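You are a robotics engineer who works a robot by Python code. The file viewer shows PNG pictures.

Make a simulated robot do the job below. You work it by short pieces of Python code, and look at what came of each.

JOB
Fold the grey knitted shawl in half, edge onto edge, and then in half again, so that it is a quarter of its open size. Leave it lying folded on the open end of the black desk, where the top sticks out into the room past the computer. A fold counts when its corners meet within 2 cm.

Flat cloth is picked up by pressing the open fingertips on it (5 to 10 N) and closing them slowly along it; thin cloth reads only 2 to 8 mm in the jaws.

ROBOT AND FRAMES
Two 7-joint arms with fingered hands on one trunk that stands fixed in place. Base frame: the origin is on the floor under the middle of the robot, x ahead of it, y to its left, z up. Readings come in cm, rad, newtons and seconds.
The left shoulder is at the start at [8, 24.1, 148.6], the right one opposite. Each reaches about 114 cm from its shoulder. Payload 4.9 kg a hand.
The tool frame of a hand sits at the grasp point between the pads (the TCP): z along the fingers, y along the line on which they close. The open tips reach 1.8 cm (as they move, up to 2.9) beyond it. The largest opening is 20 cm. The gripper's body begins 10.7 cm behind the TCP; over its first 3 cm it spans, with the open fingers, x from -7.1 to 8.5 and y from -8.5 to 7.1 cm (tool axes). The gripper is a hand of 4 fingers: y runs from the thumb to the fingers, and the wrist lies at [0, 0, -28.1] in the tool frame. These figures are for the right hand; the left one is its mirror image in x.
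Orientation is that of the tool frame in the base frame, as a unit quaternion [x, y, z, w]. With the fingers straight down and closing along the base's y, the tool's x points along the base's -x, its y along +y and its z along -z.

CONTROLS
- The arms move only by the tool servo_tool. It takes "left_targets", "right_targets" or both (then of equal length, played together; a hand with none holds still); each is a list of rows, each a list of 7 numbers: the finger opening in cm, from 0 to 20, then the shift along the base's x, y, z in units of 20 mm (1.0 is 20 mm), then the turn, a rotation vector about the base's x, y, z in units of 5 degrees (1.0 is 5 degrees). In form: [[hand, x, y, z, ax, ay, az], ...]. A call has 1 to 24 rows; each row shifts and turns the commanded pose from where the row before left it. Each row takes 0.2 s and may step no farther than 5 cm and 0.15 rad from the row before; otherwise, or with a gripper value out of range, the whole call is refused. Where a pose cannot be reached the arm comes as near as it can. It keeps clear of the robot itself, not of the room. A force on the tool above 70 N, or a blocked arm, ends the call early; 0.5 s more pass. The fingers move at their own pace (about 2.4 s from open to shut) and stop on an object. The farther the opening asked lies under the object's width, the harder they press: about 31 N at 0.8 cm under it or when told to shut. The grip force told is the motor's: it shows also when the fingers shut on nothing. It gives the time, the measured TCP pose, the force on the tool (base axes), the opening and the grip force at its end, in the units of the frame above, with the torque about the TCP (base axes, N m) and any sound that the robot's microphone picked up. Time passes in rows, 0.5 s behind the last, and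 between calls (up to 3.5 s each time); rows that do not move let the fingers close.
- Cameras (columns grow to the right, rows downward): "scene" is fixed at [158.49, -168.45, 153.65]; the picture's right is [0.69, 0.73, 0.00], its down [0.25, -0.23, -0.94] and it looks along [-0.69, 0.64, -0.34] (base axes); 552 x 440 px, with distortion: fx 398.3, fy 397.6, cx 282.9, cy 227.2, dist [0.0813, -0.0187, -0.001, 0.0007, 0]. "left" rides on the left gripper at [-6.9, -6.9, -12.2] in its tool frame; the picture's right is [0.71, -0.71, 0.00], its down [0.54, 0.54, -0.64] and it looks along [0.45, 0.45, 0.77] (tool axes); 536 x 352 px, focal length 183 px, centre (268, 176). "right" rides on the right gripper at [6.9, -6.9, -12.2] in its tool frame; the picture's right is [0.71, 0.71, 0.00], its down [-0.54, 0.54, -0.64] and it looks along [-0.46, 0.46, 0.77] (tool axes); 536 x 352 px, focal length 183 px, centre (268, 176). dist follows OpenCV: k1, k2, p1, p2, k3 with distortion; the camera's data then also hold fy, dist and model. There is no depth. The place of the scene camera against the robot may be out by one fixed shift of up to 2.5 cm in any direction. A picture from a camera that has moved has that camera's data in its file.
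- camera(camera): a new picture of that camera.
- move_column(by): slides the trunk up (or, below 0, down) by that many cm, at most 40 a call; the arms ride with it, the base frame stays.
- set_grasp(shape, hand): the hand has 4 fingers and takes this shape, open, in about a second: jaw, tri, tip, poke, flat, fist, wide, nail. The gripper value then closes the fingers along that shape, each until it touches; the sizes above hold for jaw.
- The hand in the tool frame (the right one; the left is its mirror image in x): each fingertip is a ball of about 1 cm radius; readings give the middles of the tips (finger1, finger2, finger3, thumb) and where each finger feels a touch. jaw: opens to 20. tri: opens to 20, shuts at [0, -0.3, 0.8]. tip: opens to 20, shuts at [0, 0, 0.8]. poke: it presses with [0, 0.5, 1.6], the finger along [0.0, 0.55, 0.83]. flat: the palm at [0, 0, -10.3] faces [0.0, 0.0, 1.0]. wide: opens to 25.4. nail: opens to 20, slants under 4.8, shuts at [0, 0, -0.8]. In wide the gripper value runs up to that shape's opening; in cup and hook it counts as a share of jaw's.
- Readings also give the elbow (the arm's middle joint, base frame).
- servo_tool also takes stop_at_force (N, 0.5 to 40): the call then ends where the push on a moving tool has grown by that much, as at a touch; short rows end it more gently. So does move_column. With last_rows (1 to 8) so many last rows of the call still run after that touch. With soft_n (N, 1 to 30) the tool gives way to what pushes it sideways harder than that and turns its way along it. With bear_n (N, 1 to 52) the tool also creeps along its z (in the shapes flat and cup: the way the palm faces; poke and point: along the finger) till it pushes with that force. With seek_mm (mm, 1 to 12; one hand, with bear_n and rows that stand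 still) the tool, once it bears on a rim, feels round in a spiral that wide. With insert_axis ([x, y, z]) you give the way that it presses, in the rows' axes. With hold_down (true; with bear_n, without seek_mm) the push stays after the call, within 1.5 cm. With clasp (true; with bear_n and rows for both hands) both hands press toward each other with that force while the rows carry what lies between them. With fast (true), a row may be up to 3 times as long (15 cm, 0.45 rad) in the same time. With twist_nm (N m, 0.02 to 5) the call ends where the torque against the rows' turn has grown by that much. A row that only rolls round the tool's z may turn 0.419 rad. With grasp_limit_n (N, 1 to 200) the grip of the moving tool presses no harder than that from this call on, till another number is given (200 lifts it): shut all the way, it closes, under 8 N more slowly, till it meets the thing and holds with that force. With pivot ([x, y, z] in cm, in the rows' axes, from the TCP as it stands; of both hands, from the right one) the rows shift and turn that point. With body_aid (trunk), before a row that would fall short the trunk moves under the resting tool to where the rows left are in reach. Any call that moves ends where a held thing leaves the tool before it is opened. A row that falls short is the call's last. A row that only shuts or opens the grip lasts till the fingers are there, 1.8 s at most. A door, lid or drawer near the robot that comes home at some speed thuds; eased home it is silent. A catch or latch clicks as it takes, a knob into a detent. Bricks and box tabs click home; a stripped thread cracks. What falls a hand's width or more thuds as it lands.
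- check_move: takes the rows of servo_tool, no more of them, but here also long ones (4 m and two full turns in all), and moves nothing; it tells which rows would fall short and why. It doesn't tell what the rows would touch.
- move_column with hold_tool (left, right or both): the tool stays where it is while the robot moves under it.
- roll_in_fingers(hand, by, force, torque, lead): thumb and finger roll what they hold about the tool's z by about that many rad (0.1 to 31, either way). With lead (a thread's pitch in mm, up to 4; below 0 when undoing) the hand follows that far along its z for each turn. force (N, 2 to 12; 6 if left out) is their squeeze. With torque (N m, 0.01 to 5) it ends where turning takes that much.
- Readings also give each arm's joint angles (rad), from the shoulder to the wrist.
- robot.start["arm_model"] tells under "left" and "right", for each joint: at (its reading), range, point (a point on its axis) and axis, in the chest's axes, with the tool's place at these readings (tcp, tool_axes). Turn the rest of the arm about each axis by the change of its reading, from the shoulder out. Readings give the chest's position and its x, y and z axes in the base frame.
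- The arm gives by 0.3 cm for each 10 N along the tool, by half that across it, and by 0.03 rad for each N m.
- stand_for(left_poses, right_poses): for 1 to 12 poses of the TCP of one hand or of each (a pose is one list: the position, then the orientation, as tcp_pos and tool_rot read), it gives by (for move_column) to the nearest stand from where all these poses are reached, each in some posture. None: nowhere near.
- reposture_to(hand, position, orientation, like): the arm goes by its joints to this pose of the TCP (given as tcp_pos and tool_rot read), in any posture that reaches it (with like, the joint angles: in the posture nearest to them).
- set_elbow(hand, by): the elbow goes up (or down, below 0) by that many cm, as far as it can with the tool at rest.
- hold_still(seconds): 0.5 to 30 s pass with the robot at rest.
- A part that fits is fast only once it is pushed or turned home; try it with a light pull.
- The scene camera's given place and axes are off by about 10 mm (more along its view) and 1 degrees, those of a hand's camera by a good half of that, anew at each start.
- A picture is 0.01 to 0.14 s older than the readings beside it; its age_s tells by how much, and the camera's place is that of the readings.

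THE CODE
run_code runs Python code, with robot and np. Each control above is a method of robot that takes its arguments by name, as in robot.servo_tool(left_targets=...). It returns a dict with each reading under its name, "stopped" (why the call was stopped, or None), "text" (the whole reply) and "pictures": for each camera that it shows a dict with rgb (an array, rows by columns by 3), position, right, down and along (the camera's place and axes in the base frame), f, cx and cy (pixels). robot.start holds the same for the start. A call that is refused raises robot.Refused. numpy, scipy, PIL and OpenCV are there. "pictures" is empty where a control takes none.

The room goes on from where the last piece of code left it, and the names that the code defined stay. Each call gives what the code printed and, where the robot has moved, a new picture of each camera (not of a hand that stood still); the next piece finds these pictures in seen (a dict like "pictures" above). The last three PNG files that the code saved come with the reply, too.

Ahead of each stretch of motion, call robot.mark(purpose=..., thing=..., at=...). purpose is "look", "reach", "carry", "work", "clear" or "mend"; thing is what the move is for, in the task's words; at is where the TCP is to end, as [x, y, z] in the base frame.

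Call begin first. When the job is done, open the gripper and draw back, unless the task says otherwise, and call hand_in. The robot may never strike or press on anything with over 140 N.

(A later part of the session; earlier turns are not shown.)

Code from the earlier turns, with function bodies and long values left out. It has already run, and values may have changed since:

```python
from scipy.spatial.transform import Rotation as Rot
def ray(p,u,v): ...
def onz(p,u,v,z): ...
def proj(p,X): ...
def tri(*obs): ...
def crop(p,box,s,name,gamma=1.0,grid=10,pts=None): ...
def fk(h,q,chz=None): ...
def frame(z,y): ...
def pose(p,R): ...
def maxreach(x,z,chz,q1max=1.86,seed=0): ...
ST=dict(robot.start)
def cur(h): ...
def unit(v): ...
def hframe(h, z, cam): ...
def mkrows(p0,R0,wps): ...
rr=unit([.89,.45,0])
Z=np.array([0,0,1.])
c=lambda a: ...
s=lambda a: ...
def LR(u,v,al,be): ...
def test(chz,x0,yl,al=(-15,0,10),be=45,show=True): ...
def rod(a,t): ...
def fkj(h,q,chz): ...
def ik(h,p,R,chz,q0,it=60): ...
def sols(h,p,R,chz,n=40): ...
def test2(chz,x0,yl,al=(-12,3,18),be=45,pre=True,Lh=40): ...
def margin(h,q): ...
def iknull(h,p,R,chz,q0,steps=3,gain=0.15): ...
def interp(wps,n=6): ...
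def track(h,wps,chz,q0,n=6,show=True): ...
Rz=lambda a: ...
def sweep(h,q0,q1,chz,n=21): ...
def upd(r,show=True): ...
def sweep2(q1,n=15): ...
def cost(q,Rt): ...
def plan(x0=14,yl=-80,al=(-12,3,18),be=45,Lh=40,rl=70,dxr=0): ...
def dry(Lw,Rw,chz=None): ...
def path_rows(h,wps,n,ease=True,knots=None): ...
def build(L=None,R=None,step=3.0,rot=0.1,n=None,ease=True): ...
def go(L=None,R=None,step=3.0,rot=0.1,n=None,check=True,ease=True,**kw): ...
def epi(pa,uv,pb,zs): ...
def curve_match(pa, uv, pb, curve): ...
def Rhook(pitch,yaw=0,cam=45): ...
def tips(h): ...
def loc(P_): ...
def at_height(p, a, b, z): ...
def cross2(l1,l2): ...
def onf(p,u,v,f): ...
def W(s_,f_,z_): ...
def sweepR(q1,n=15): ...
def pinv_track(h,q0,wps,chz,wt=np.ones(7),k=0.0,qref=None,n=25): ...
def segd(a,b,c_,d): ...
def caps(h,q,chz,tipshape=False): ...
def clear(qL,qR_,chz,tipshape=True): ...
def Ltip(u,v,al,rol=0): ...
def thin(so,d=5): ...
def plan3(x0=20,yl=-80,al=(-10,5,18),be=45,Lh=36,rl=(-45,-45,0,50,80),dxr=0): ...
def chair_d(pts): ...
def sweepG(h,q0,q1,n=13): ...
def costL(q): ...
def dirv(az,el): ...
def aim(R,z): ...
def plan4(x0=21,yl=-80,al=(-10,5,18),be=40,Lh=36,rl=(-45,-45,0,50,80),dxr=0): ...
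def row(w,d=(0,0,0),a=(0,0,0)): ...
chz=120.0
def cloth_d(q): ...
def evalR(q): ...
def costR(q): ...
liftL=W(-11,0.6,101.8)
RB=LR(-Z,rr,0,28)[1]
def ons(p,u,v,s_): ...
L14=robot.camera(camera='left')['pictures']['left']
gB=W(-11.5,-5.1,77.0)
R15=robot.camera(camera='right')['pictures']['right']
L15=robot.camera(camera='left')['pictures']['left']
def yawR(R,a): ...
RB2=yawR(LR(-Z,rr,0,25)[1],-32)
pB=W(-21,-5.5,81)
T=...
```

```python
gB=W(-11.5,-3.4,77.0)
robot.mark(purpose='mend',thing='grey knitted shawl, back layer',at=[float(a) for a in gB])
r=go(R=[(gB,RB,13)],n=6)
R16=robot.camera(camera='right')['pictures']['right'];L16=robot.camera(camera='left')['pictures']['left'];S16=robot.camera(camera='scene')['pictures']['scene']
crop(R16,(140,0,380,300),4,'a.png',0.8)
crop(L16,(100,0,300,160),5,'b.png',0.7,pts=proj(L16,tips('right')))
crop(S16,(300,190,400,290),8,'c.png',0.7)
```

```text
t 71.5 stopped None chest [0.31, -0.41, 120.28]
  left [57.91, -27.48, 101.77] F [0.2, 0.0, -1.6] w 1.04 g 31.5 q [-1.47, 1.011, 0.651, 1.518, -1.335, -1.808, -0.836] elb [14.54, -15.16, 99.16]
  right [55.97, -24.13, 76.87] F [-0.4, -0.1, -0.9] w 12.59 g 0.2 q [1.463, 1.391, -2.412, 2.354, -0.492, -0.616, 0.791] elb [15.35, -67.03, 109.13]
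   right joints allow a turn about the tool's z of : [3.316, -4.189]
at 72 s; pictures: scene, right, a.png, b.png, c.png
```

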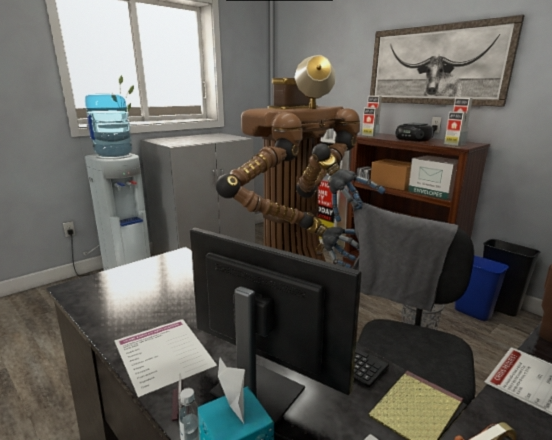

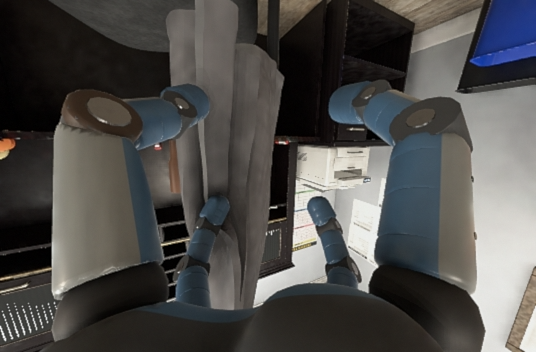

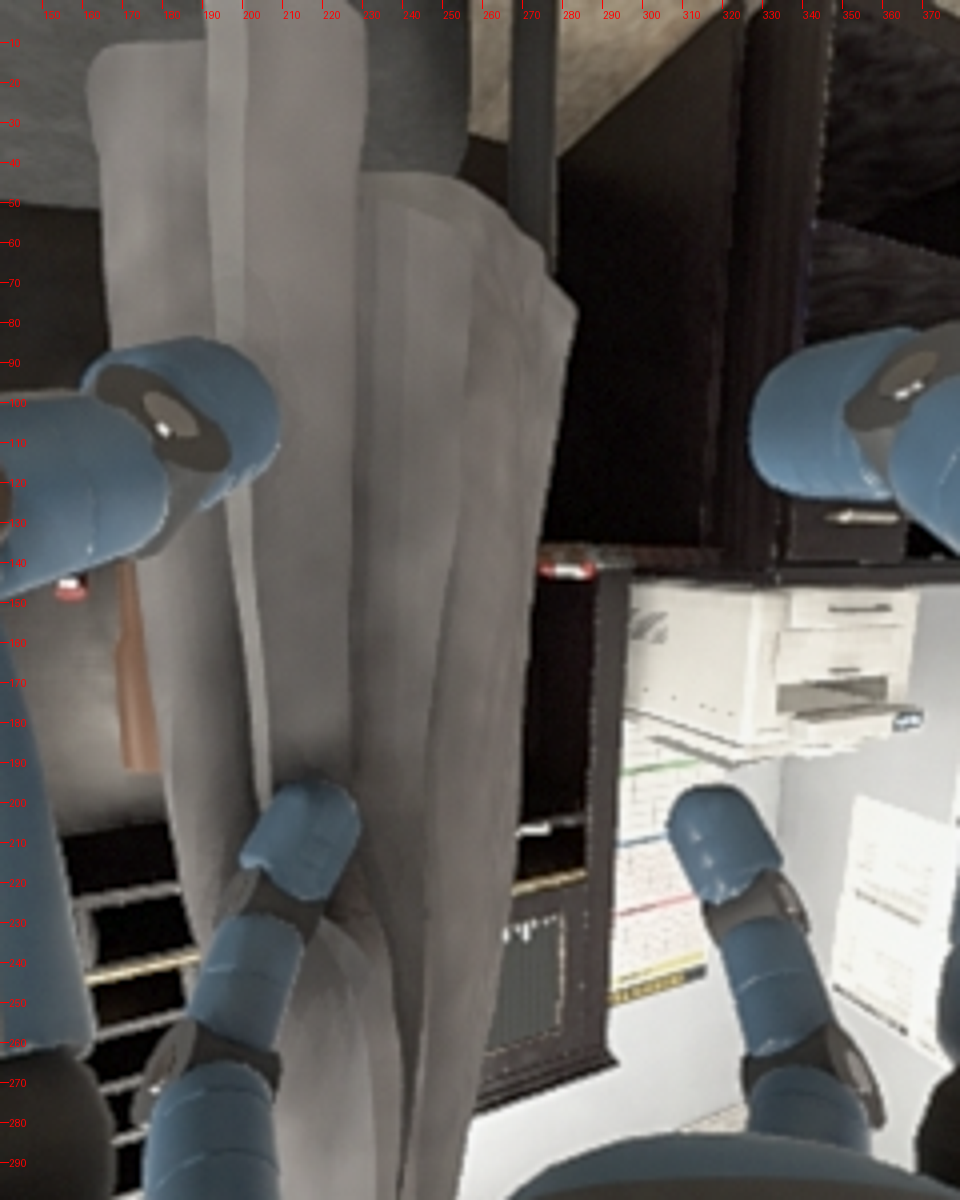

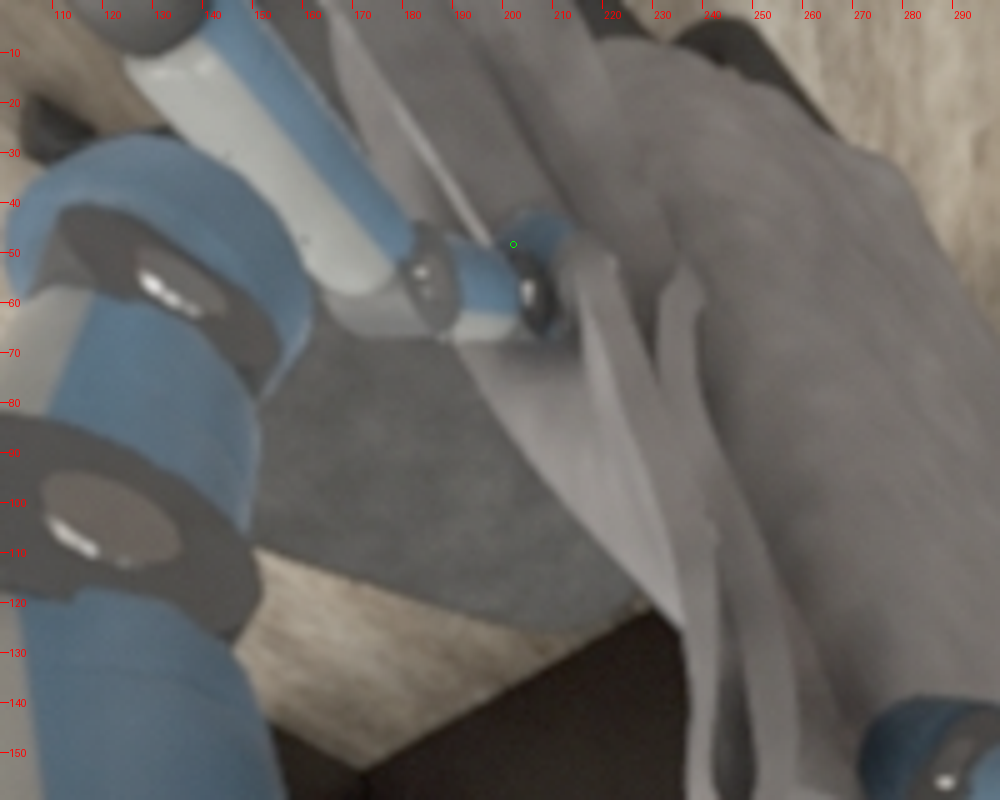

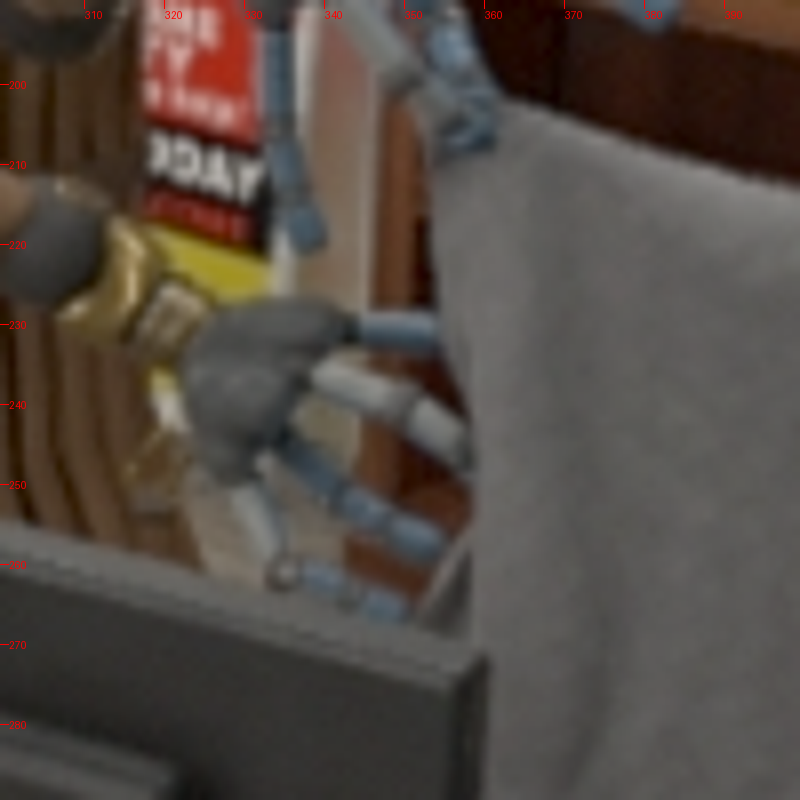

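```python
RC=LR(-Z,rr,0,30)[1]
pC=W(-26,-1.5,69.5)
T=pinv_track('right',ST['right_joint angles'],[(W(-20,-2.8,75),RB),(pC,RC)],chz); print(T)
robot.mark(purpose='mend',thing='grey knitted shawl, its two near corners',at=[float(a) for a in pC])
r=go(R=[(W(-20,-2.8,75),RB,11),(pC,RC,10)],step=1.3)
R17=robot.camera(camera='right')['pictures']['right'];L17=robot.camera(camera='left')['pictures']['left'];S17=robot.camera(camera='scene')['pictures']['scene']
crop(R17,(190,60,350,310),5,'a.png',0.8)
crop(L17,(100,0,330,200),5,'b.png',0.7)
crop(S17,(300,170,470,330),6,'c.png',0.7)
```

```text
[(array([ 1.72,  1.4 , -2.53,  2.38, -0.69, -0.44,  0.81]), array([  3.75, -67.47, 109.03]), np.float64(2.3395412690784235e-07)), (array([ 1.86,  1.38, -2.56,  2.28, -0.68, -0.24,  0.73]), array([ -2.17, -66.25, 108.22]), np.float64(1.272117762742716))]
NOT MOVED: right hand would fall short: row 11, 12, 13, 14 (row 11: joint 1, 3 at its end (1 is at the shoulder); short by 0.8 cm and 0.0 rad; another posture of the arm reaches the last pose; with body_aid the robot looks for a place from which the rows are in reach)
right fingertips at the last pose, as now bent (base frame): [[39.7, -28.5, 64.7], [44.3, -26.2, 73.7], [49.1, -35.5, 73.7], [44.5, -37.9, 64.6]]
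at 73 s; pictures: scene, a.png, b.png, c.png
```

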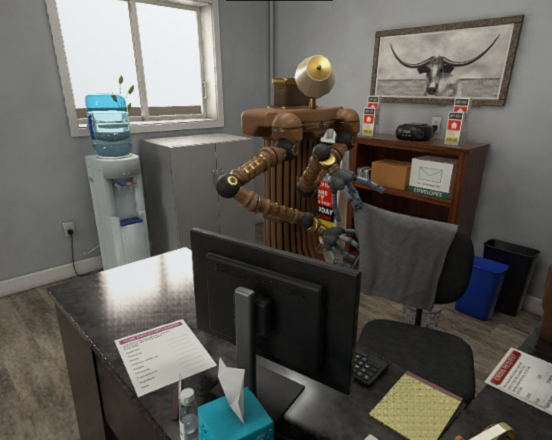

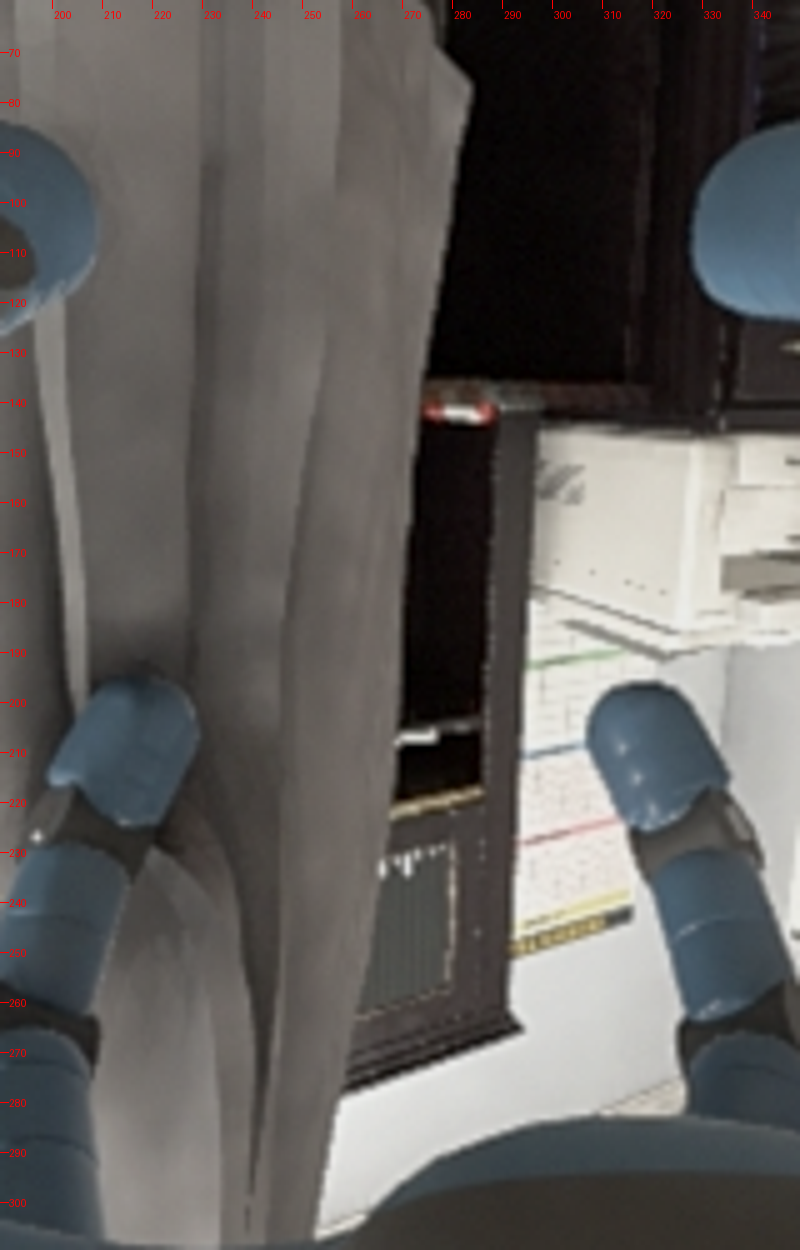

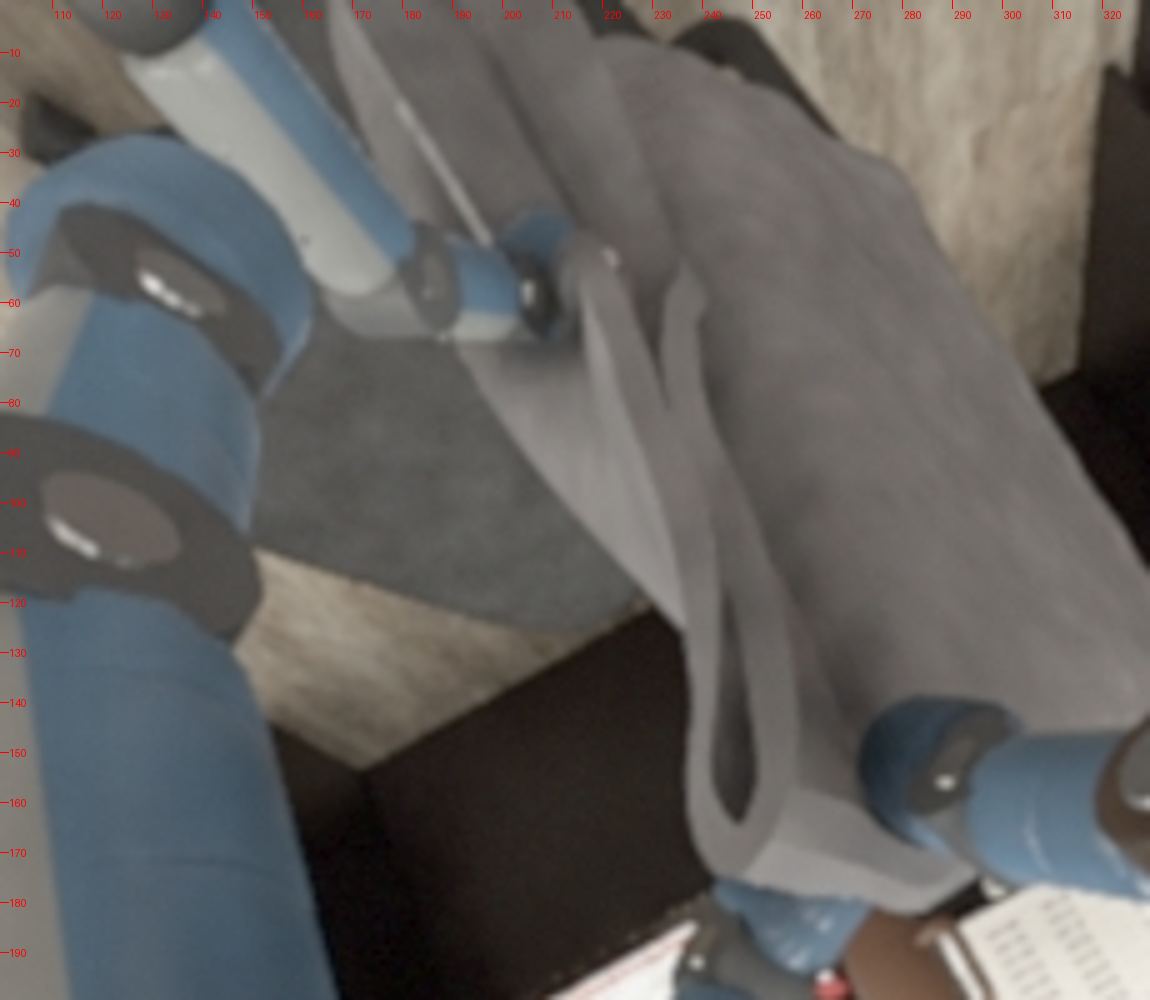

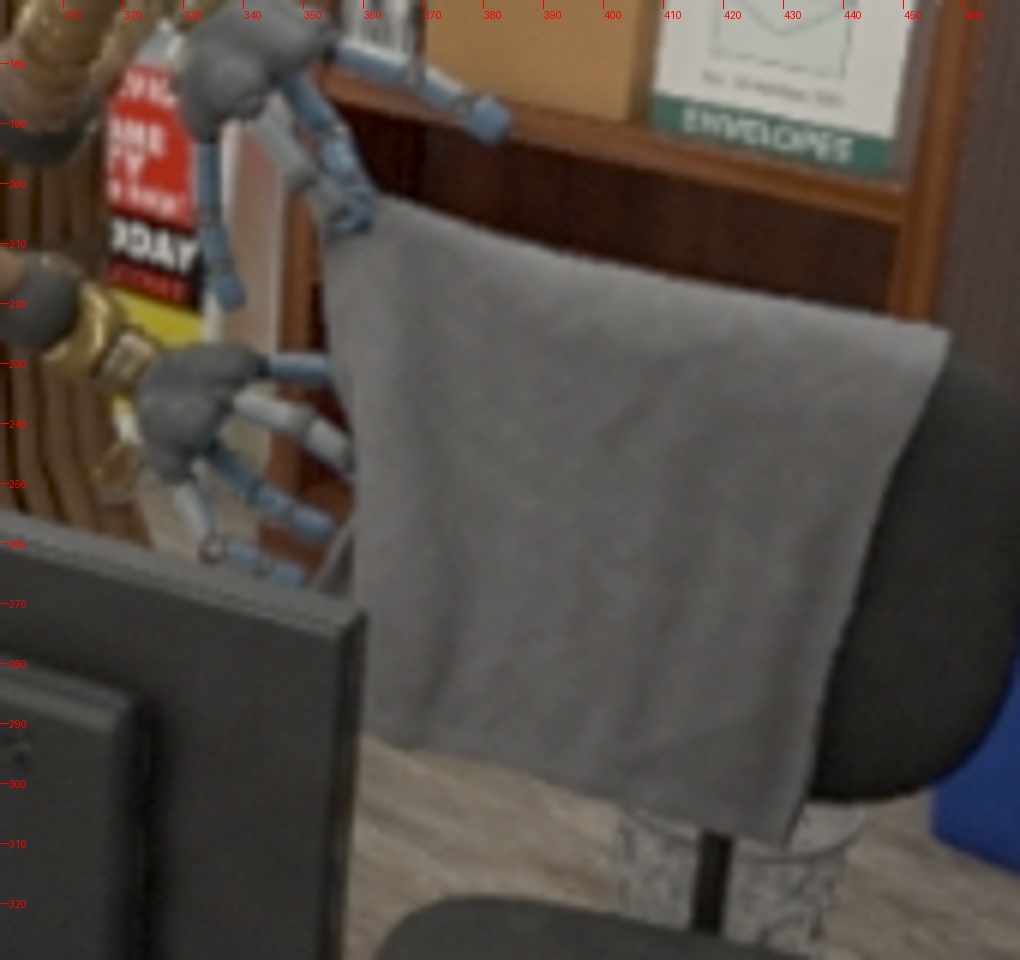

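```python
RC=LR(-Z,rr,0,40)[1]
pC=W(-25.5,-1.2,69)
robot.mark(purpose='mend',thing='grey knitted shawl, its two near corners',at=[float(a) for a in pC])
r=go(R=[(W(-20,-2.6,75),LR(-Z,rr,0,31)[1],11),(pC,RC,10)],step=1.3)
if r:
    R17=robot.camera(camera='right')['pictures']['right'];L17=robot.camera(camera='left')['pictures']['left'];S17=robot.camera(camera='scene')['pictures']['scene']
    crop(R17,(190,60,350,310),5,'a.png',0.8)
    crop(L17,(100,0,330,200),5,'b.png',0.7)
    crop(S17,(300,170,470,330),6,'c.png',0.7)
```

```text
t 76.5 stopped None chest [0.18, -0.4, 120.0]
  left [57.93, -27.49, 101.78] F [0.1, 0.4, -1.1] w 1.04 g 31.1 q [-1.468, 1.014, 0.649, 1.518, -1.335, -1.81, -0.84] elb [14.72, -15.01, 99.04]
  right [44.39, -32.3, 69.22] F [-0.2, 0.5, 0.0] w 9.95 g 0.1 q [1.744, 1.438, -2.564, 2.349, -0.335, -0.415, 0.485] elb [2.73, -67.62, 110.79]
   right joints allow a turn about the tool's z of : [2.793, -3.491]
at 77 s; pictures: scene, right, a.png, b.png, c.png
```

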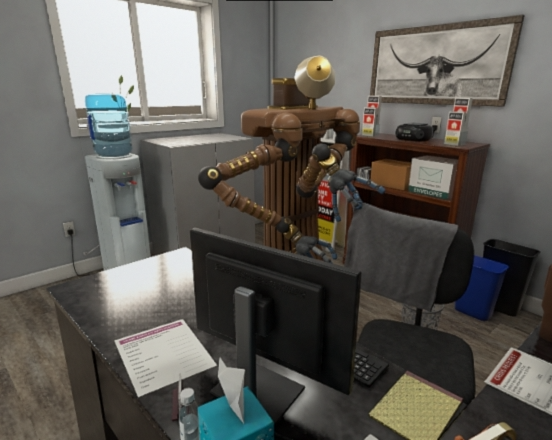

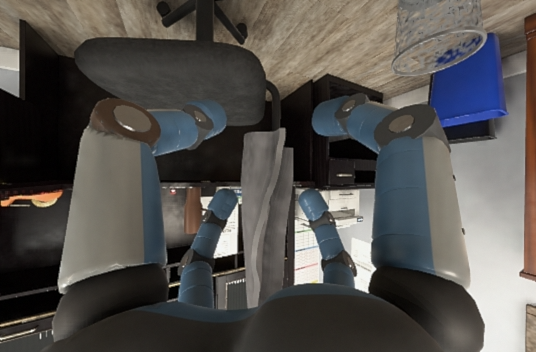

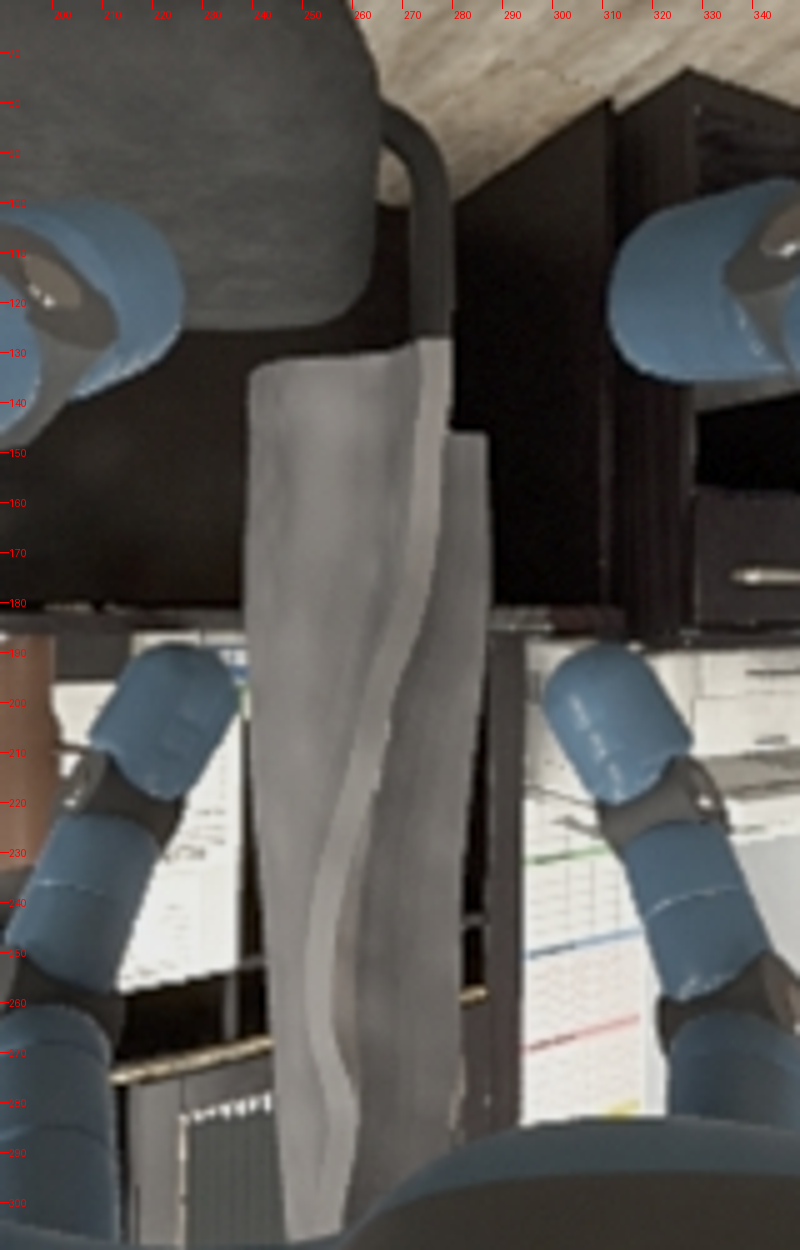

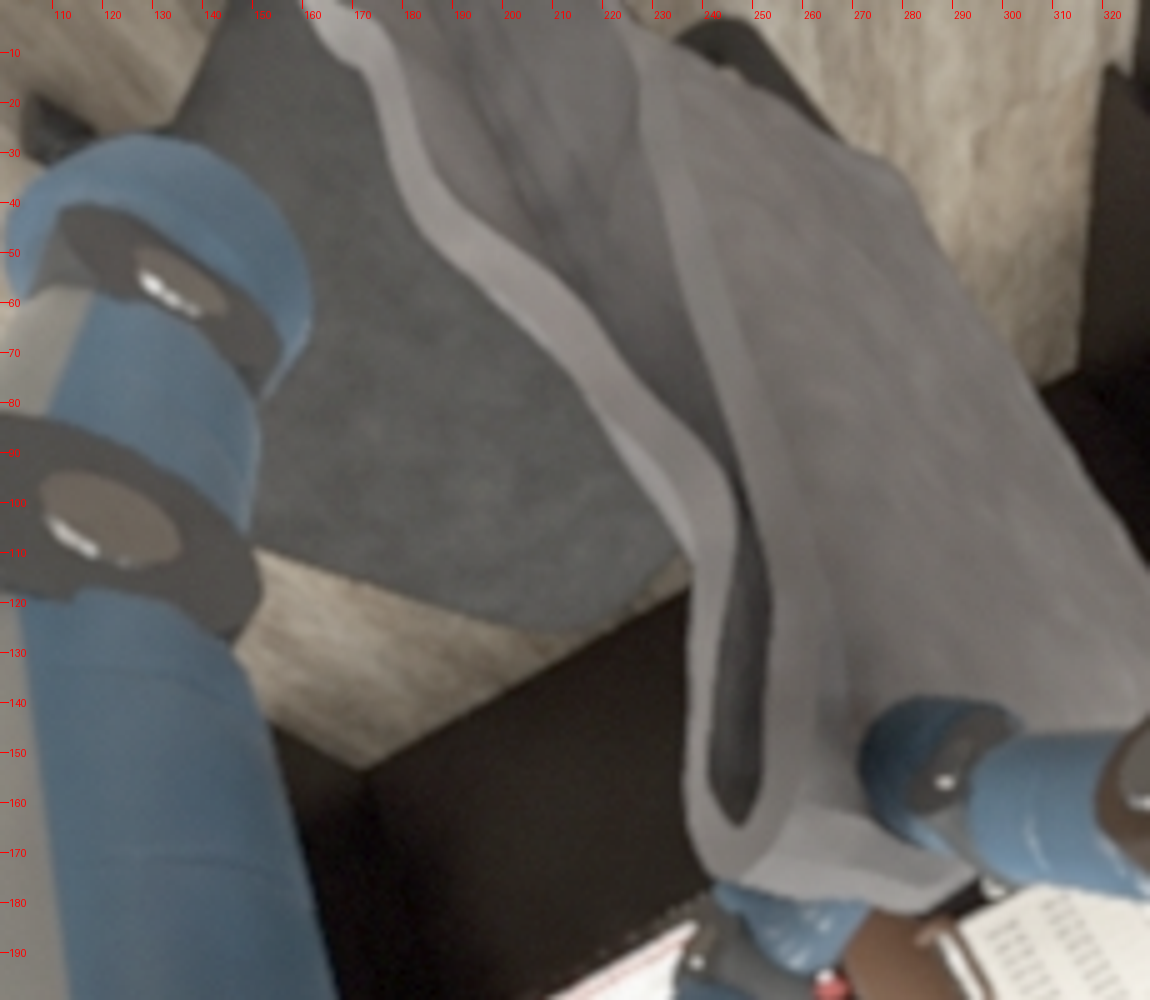

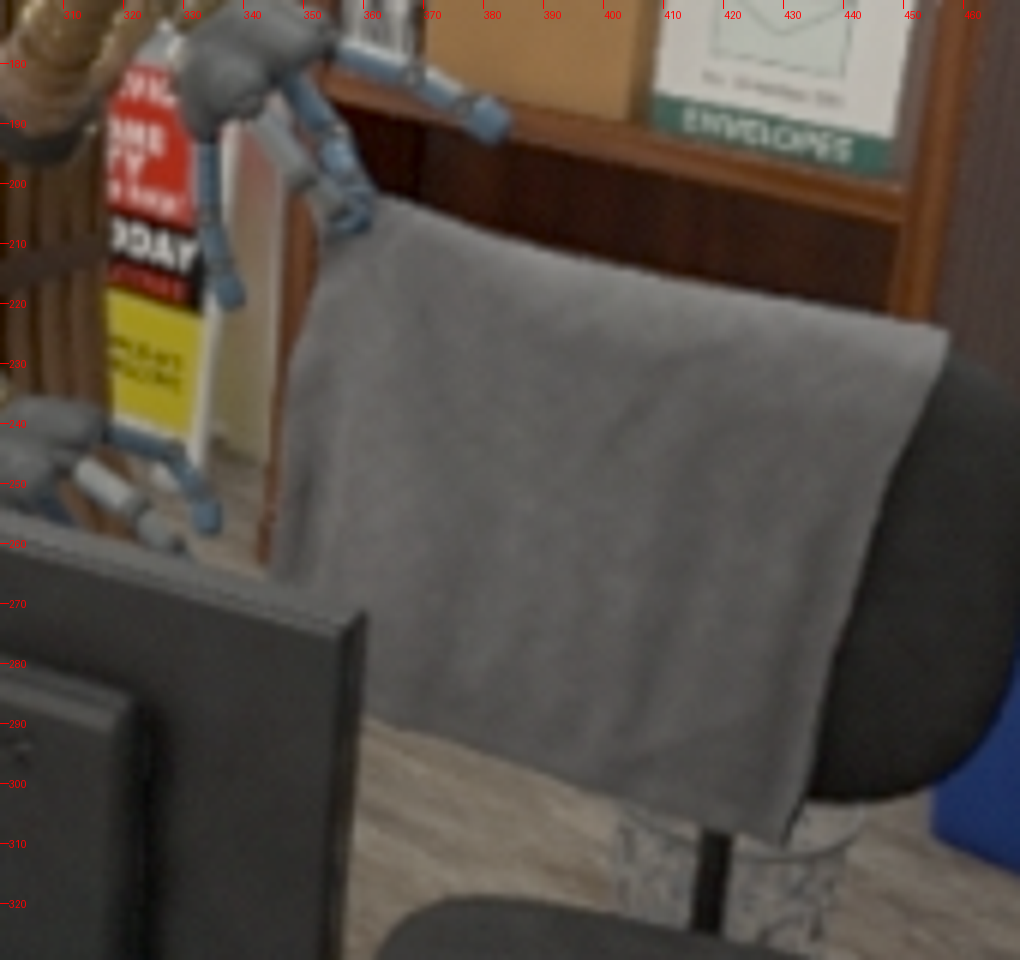

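```python
pL=cur('left')[0]
print('corners before',[loc(ons(R17,*uv,-16)) for uv in [(276.5,127),(285,146)]])
wl=[(liftL,Ltip(-Z,rr,48,40),0),(liftL,Ltip(-Z,rr,60,80),0),(liftL,Ltip(-Z,rr,66,120),0)]
T=pinv_track('left',ST['left_joint angles'],wl,chz)
for t in T: print(t,clear(t[0],np.array(ST['right_joint angles']),chz))
robot.mark(purpose='mend',thing='grey knitted shawl, bring the two near corners level',at=[float(a) for a in liftL])
r=go(L=wl,rot=0.12)
if r:
    R18=robot.camera(camera='right')['pictures']['right'];L18=robot.camera(camera='left')['pictures']['left'];S18=robot.camera(camera='scene')['pictures']['scene']
    crop(R18,(190,60,350,310),5,'a.png',0.8)
    crop(L18,(130,20,400,260),4,'b.png',0.7)
    crop(S18,(300,170,470,330),6,'c.png',0.7)
```

```text
corners before [array([-16.  ,  -2.65,  62.8 ]), array([-16.  ,  -3.82,  65.41])]
(array([-1.45,  0.94,  0.56,  1.5 , -1.36, -1.77, -1.47]), array([ 14.91, -13.66,  96.63]), np.float64(2.6044912532277487e-08)) (np.float64(11.503276022988384), 'fore', 'up')
(array([-1.43,  0.85,  0.45,  1.49, -1.44, -1.71, -2.09]), array([ 14.8 , -11.3 ,  93.17]), np.float64(3.937397507220926e-08)) (np.float64(13.216949620835283), 'fore', 'up')
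(array([-1.41,  0.8 ,  0.39,  1.48, -1.48, -1.68, -2.75]), array([ 15.  , -10.03,  91.62]), np.float64(2.8091405100934355e-08)) (np.float64(12.912277262059764), 'fore', 'wr')
t 81.9 stopped None chest [0.21, -0.38, 120.33]
  left [57.99, -27.58, 101.79] F [0.1, 0.4, -1.5] w 1.04 g 31.1 q [-1.428, 0.796, 0.407, 1.496, -1.485, -1.677, -2.752] elb [14.58, -9.9, 91.55]
  right [44.38, -32.27, 69.23] F [0.1, 0.3, -0.1] w 9.95 g 0.1 q [1.744, 1.435, -2.566, 2.346, -0.337, -0.415, 0.485] elb [2.68, -67.64, 110.76]
   left joints allow a turn about the tool's z of : [0.175, -5.76]
at 82 s; pictures: scene, left, a.png, b.png, c.png
```

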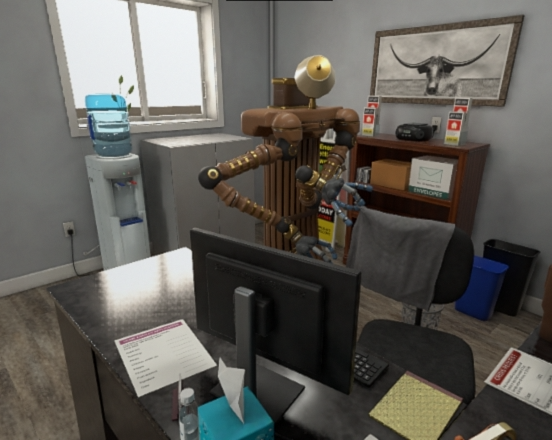

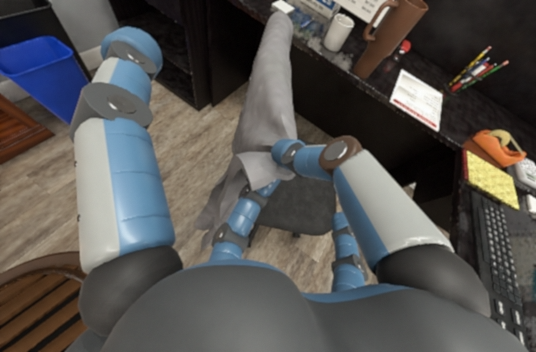

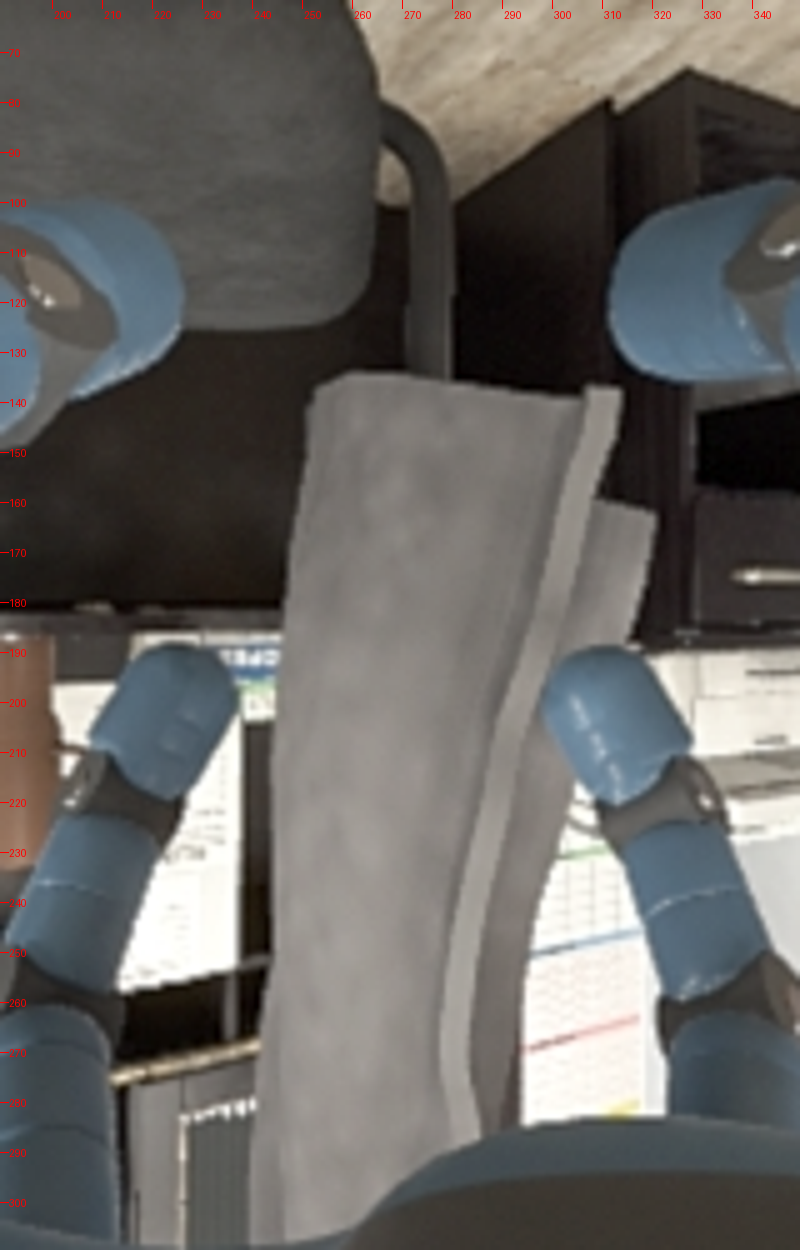

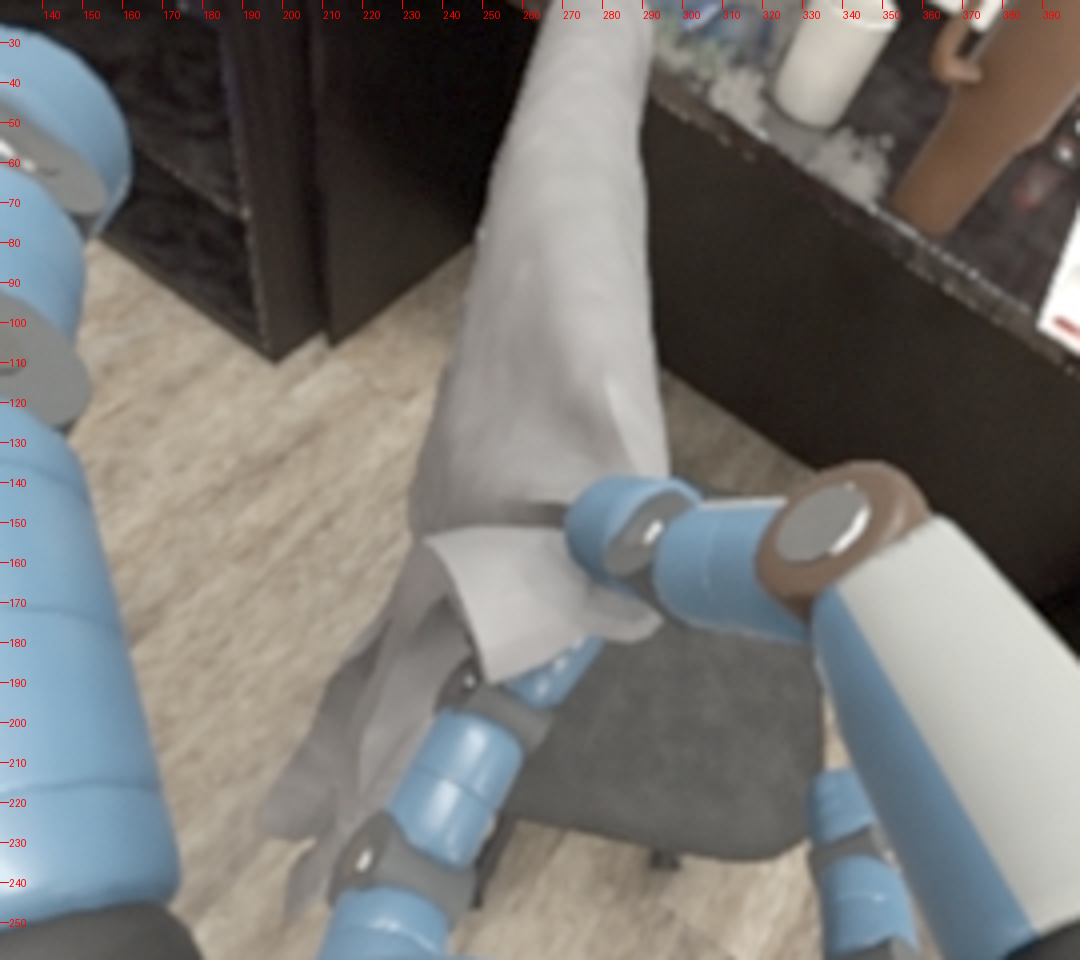

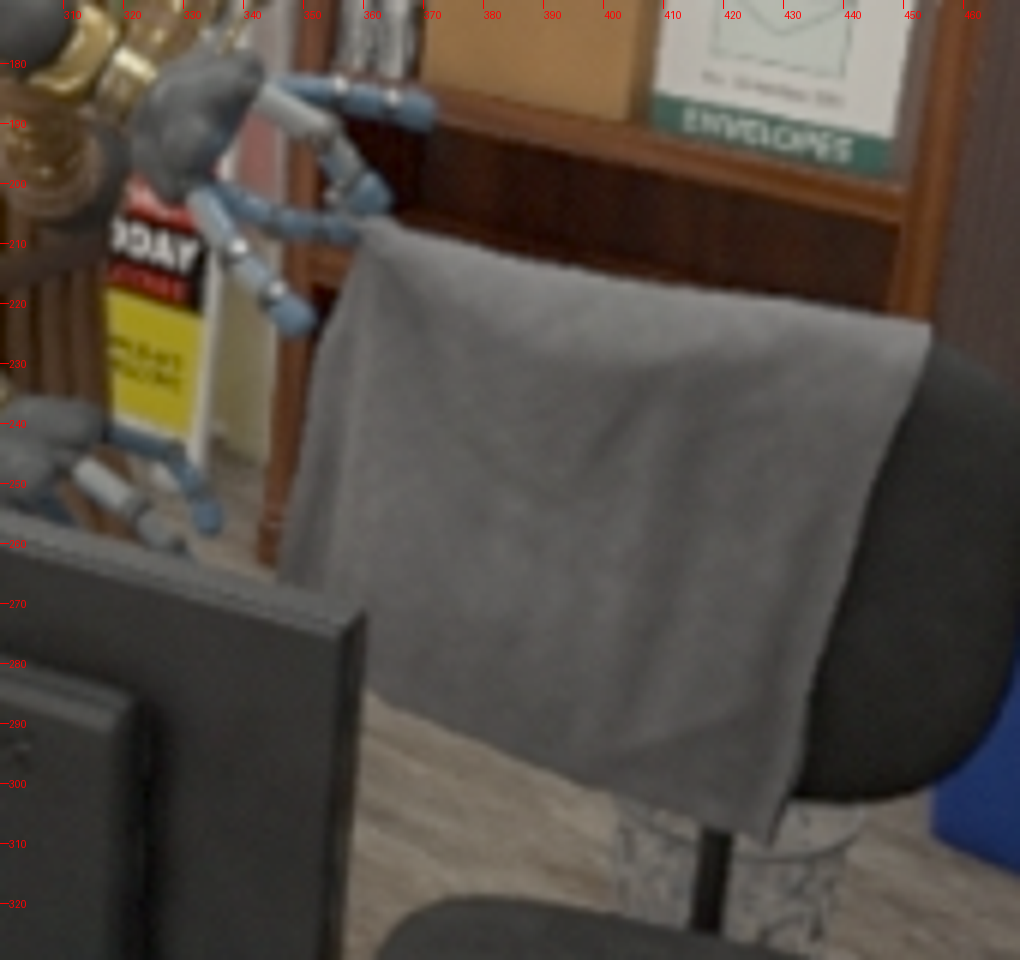

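```python
crop(L18,(180,140,300,260),9,'a.png',0.7)
for n,a,b in [('A1',(310,136.5),(201,248.5)),('A2',(320.5,162),(196,227))]:
    X_,e=tri((R18,*a),(L18,*b)); print(n,loc(X_),e,np.linalg.norm(X_-cur('left')[0]))
```

```text
A1 [-15.83  -7.07  64.05] [0.23142135637574207, 0.23142135637573638] 38.79538155279866
A2 [-11.5   -9.47  67.22] [0.5557417651844417, 0.5557417651844458] 36.00959136486219
at 82 s; pictures: a.png
```

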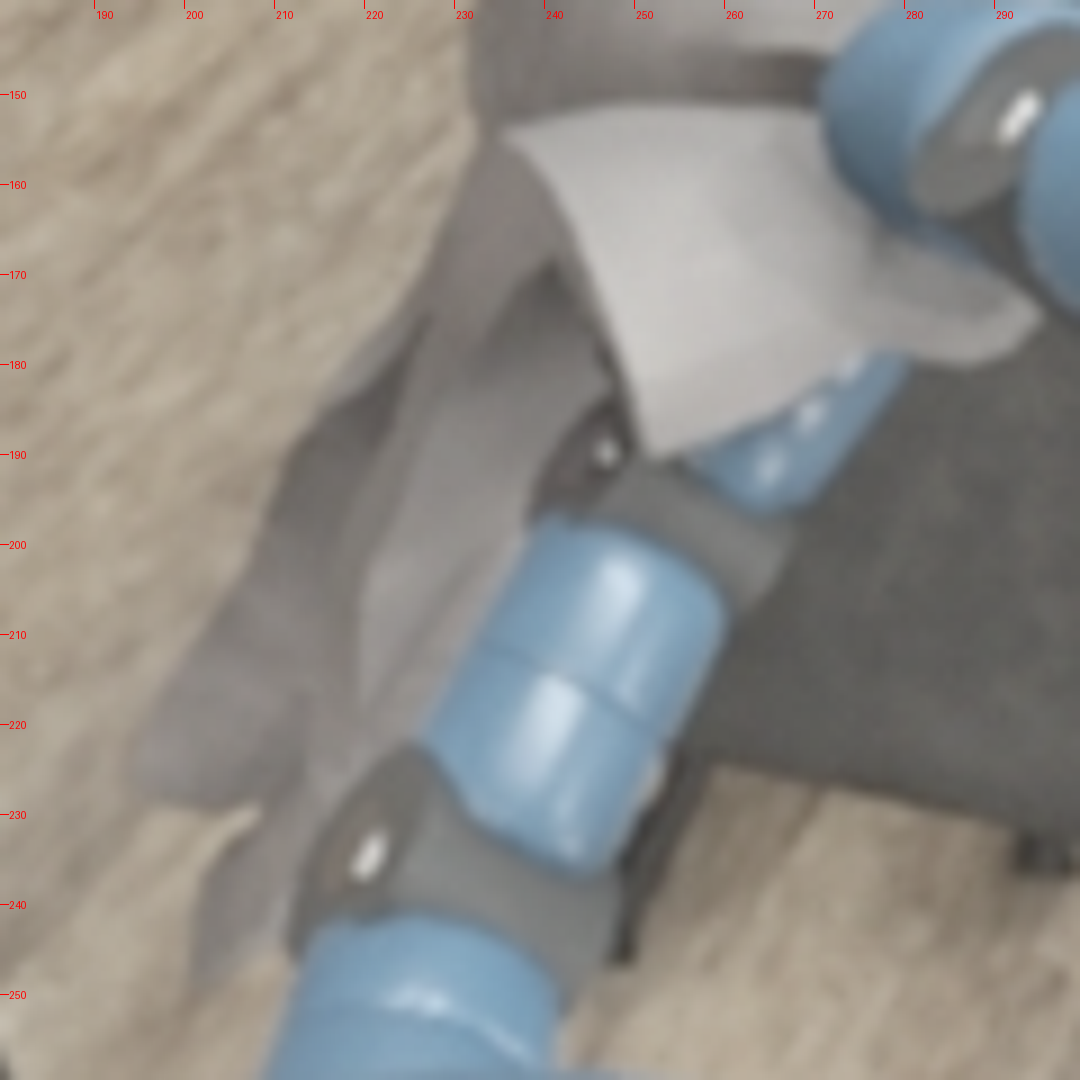

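```python
S18q=onf(S18,454.5+1,223.5+1.8,0); print('Q',loc(S18q))
for uv in [(276,12),(276,60),(272,110)]: print('ridge',loc(onz(L18,*uv,97.5)))
qL=np.array(ST['left_joint angles']);qR=np.array(ST['right_joint angles'])
def Rv(az,el,camaz):  # right hand, 0-degree grip about the ridge
    return aim(hframe('right',-Z,[c(camaz),s(camaz),0]),dirv(az,el))
for camaz in (27+135,27+225,27+45):
  for al,el in ((60,85),(70,75)):
    Rw=[(W(-16,16,80),Rv(27,60,camaz),8),(W(6,18,101),Rv(40,75,camaz),7),(W(22,0,104),Rv(40,el,camaz),6),(W(22,0,98),Rv(40,el,camaz),6),(W(32,0,101),Rv(27,62,camaz),0),(W(41,0,100),Rv(20,42,camaz),0)]
    Lw=[(liftL,Ltip(-Z,rr,66,80),0),(liftL,Ltip(-Z,rr,al,30),0),(liftL,Ltip(-Z,rr,al,0),0),(liftL,Ltip(-Z,rr,al,0),0),(W(-1,-.5,102.5),Ltip(-Z,rr,52),0),(W(7.5,-2,100),Ltip(-Z,rr,42),0)]
    a=pinv_track('left',qL,Lw,chz,n=8);b=pinv_track('right',qR,Rw,chz,n=8)
    print(camaz,al,el,['%.0f %s-%s'%clear(x[0],y[0],chz) for x,y in zip(a,b)],'e',[round(y[2],1) for y in b],b[3][0],b[3][1])
    dry(Lw,Rw)
```

```text
Q [28.24 -0.   97.99]
ridge [26.39 -0.94 97.5 ]
ridge [11.55  0.43 97.5 ]
ridge [ 0.66  0.88 97.5 ]
162 60 85 ['4 palm-wr', '1 sp1-cam', '7 wr-up', '6 wr-up', '3 wr-up', '-0 wr-fore'] e [np.float64(0.0), np.float64(0.0), np.float64(0.0), np.float64(0.0), np.float64(0.0), np.float64(0.0)] [ 0.28  1.96 -2.18  1.06  2.25 -1.2   0.09] [ 49.55 -32.39 134.93]
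left hand would fall short: row 3, 5 (row 3: the arm would meet the other arm; short by 0.0 cm and 0.262 rad; another posture of the arm reaches the last pose; with body_aid the robot looks for a place from which the rows are in r
162 70 75 ['4 palm-wr', '3 sp1-cam', '11 wr-up', '9 sp1-fore', '3 wr-up', '-0 wr-fore'] e [np.float64(0.0), np.float64(0.0), np.float64(0.0), np.float64(0.0), np.float64(0.0), np.float64(0.0)] [ 0.4   2.01 -2.15  1.26  2.23 -0.96  0.14] [ 47.55 -37.01 136.95]
left hand would fall short: row 5, 6 (row 5: the arm would meet the other arm; short by 9.4 cm and 0.297 rad; another posture of the arm reaches the last pose; with body_aid the robot looks for a place from which the rows are in r
252 60 85 ['4 palm-wr', '4 sp1-palm', '7 wr-up', '6 wr-up', '3 wr-up', '-1 wr-fore'] e [np.float64(0.0), np.float64(0.0), np.float64(0.0), np.float64(0.0), np.float64(0.0), np.float64(0.0)] [ 0.28  1.95 -2.16  1.06 -0.92  1.22  1.67] [ 49.62 -32.72 134.54]
left hand would fall short: row 5 (row 5: the arm would meet the other arm; short by 9.4 cm and 0.122 rad; another posture of the arm reaches the last pose; with body_aid the robot looks for a place from which the rows are in reac
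252 70 75 ['4 palm-wr', '6 sp1-palm', '11 wr-up', '9 sp1-fore', '3 wr-up', '-1 wr-fore'] e [np.float64(0.0), np.float64(0.0), np.float64(0.0), np.float64(0.0), np.float64(0.0), np.float64(0.0)] [ 0.41  1.99 -2.12  1.26 -0.95  0.98  1.72] [ 47.63 -37.42 136.45]
left hand would fall short: row 5 (row 5: the arm would meet the other arm; short by 6.2 cm and 0.192 rad; another posture of the arm reaches the last pose; with body_aid the robot looks for a place from which the rows are in reac
72 60 85 ['4 palm-wr', '4 wr-up', '1 wr-up', '-0 wr-up', '-4 wr-up', '-5 wr-fore'] e [np.float64(0.0), np.float64(0.0), np.float64(0.0), np.float64(0.0), np.float64(0.0), np.float64(0.0)] [ 0.37  1.71 -1.66  1.06  1.73 -1.47  1.78] [ 50.81 -36.45 125.7 ]
left hand would fall short: row 5 (row 5: the arm would meet the other arm; short by 10.0 cm and 0.14 rad; another posture of the arm reaches the last pose; with body_aid the robot looks for a place from which the rows are in reac
72 70 75 ['4 palm-wr', '5 wr-up', '4 wr-up', '2 wr-up', '-5 wr-up', '-5 wr-fore'] e [np.float64(0.0), np.float64(0.0), np.float64(0.0), np.float64(0.0), np.float64(0.0), np.float64(0.0)] [ 0.51  1.68 -1.61  1.26  1.68 -1.3   1.86] [ 48.89 -42.04 124.92]
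left hand would fall short: row 5, 6 (row 5: the arm would meet the other arm; short by 7.6 cm and 0.244 rad; another posture of the arm reaches the last pose; with body_aid the robot looks for a place from which the rows are in r
at 82 s; pictures: scene
```

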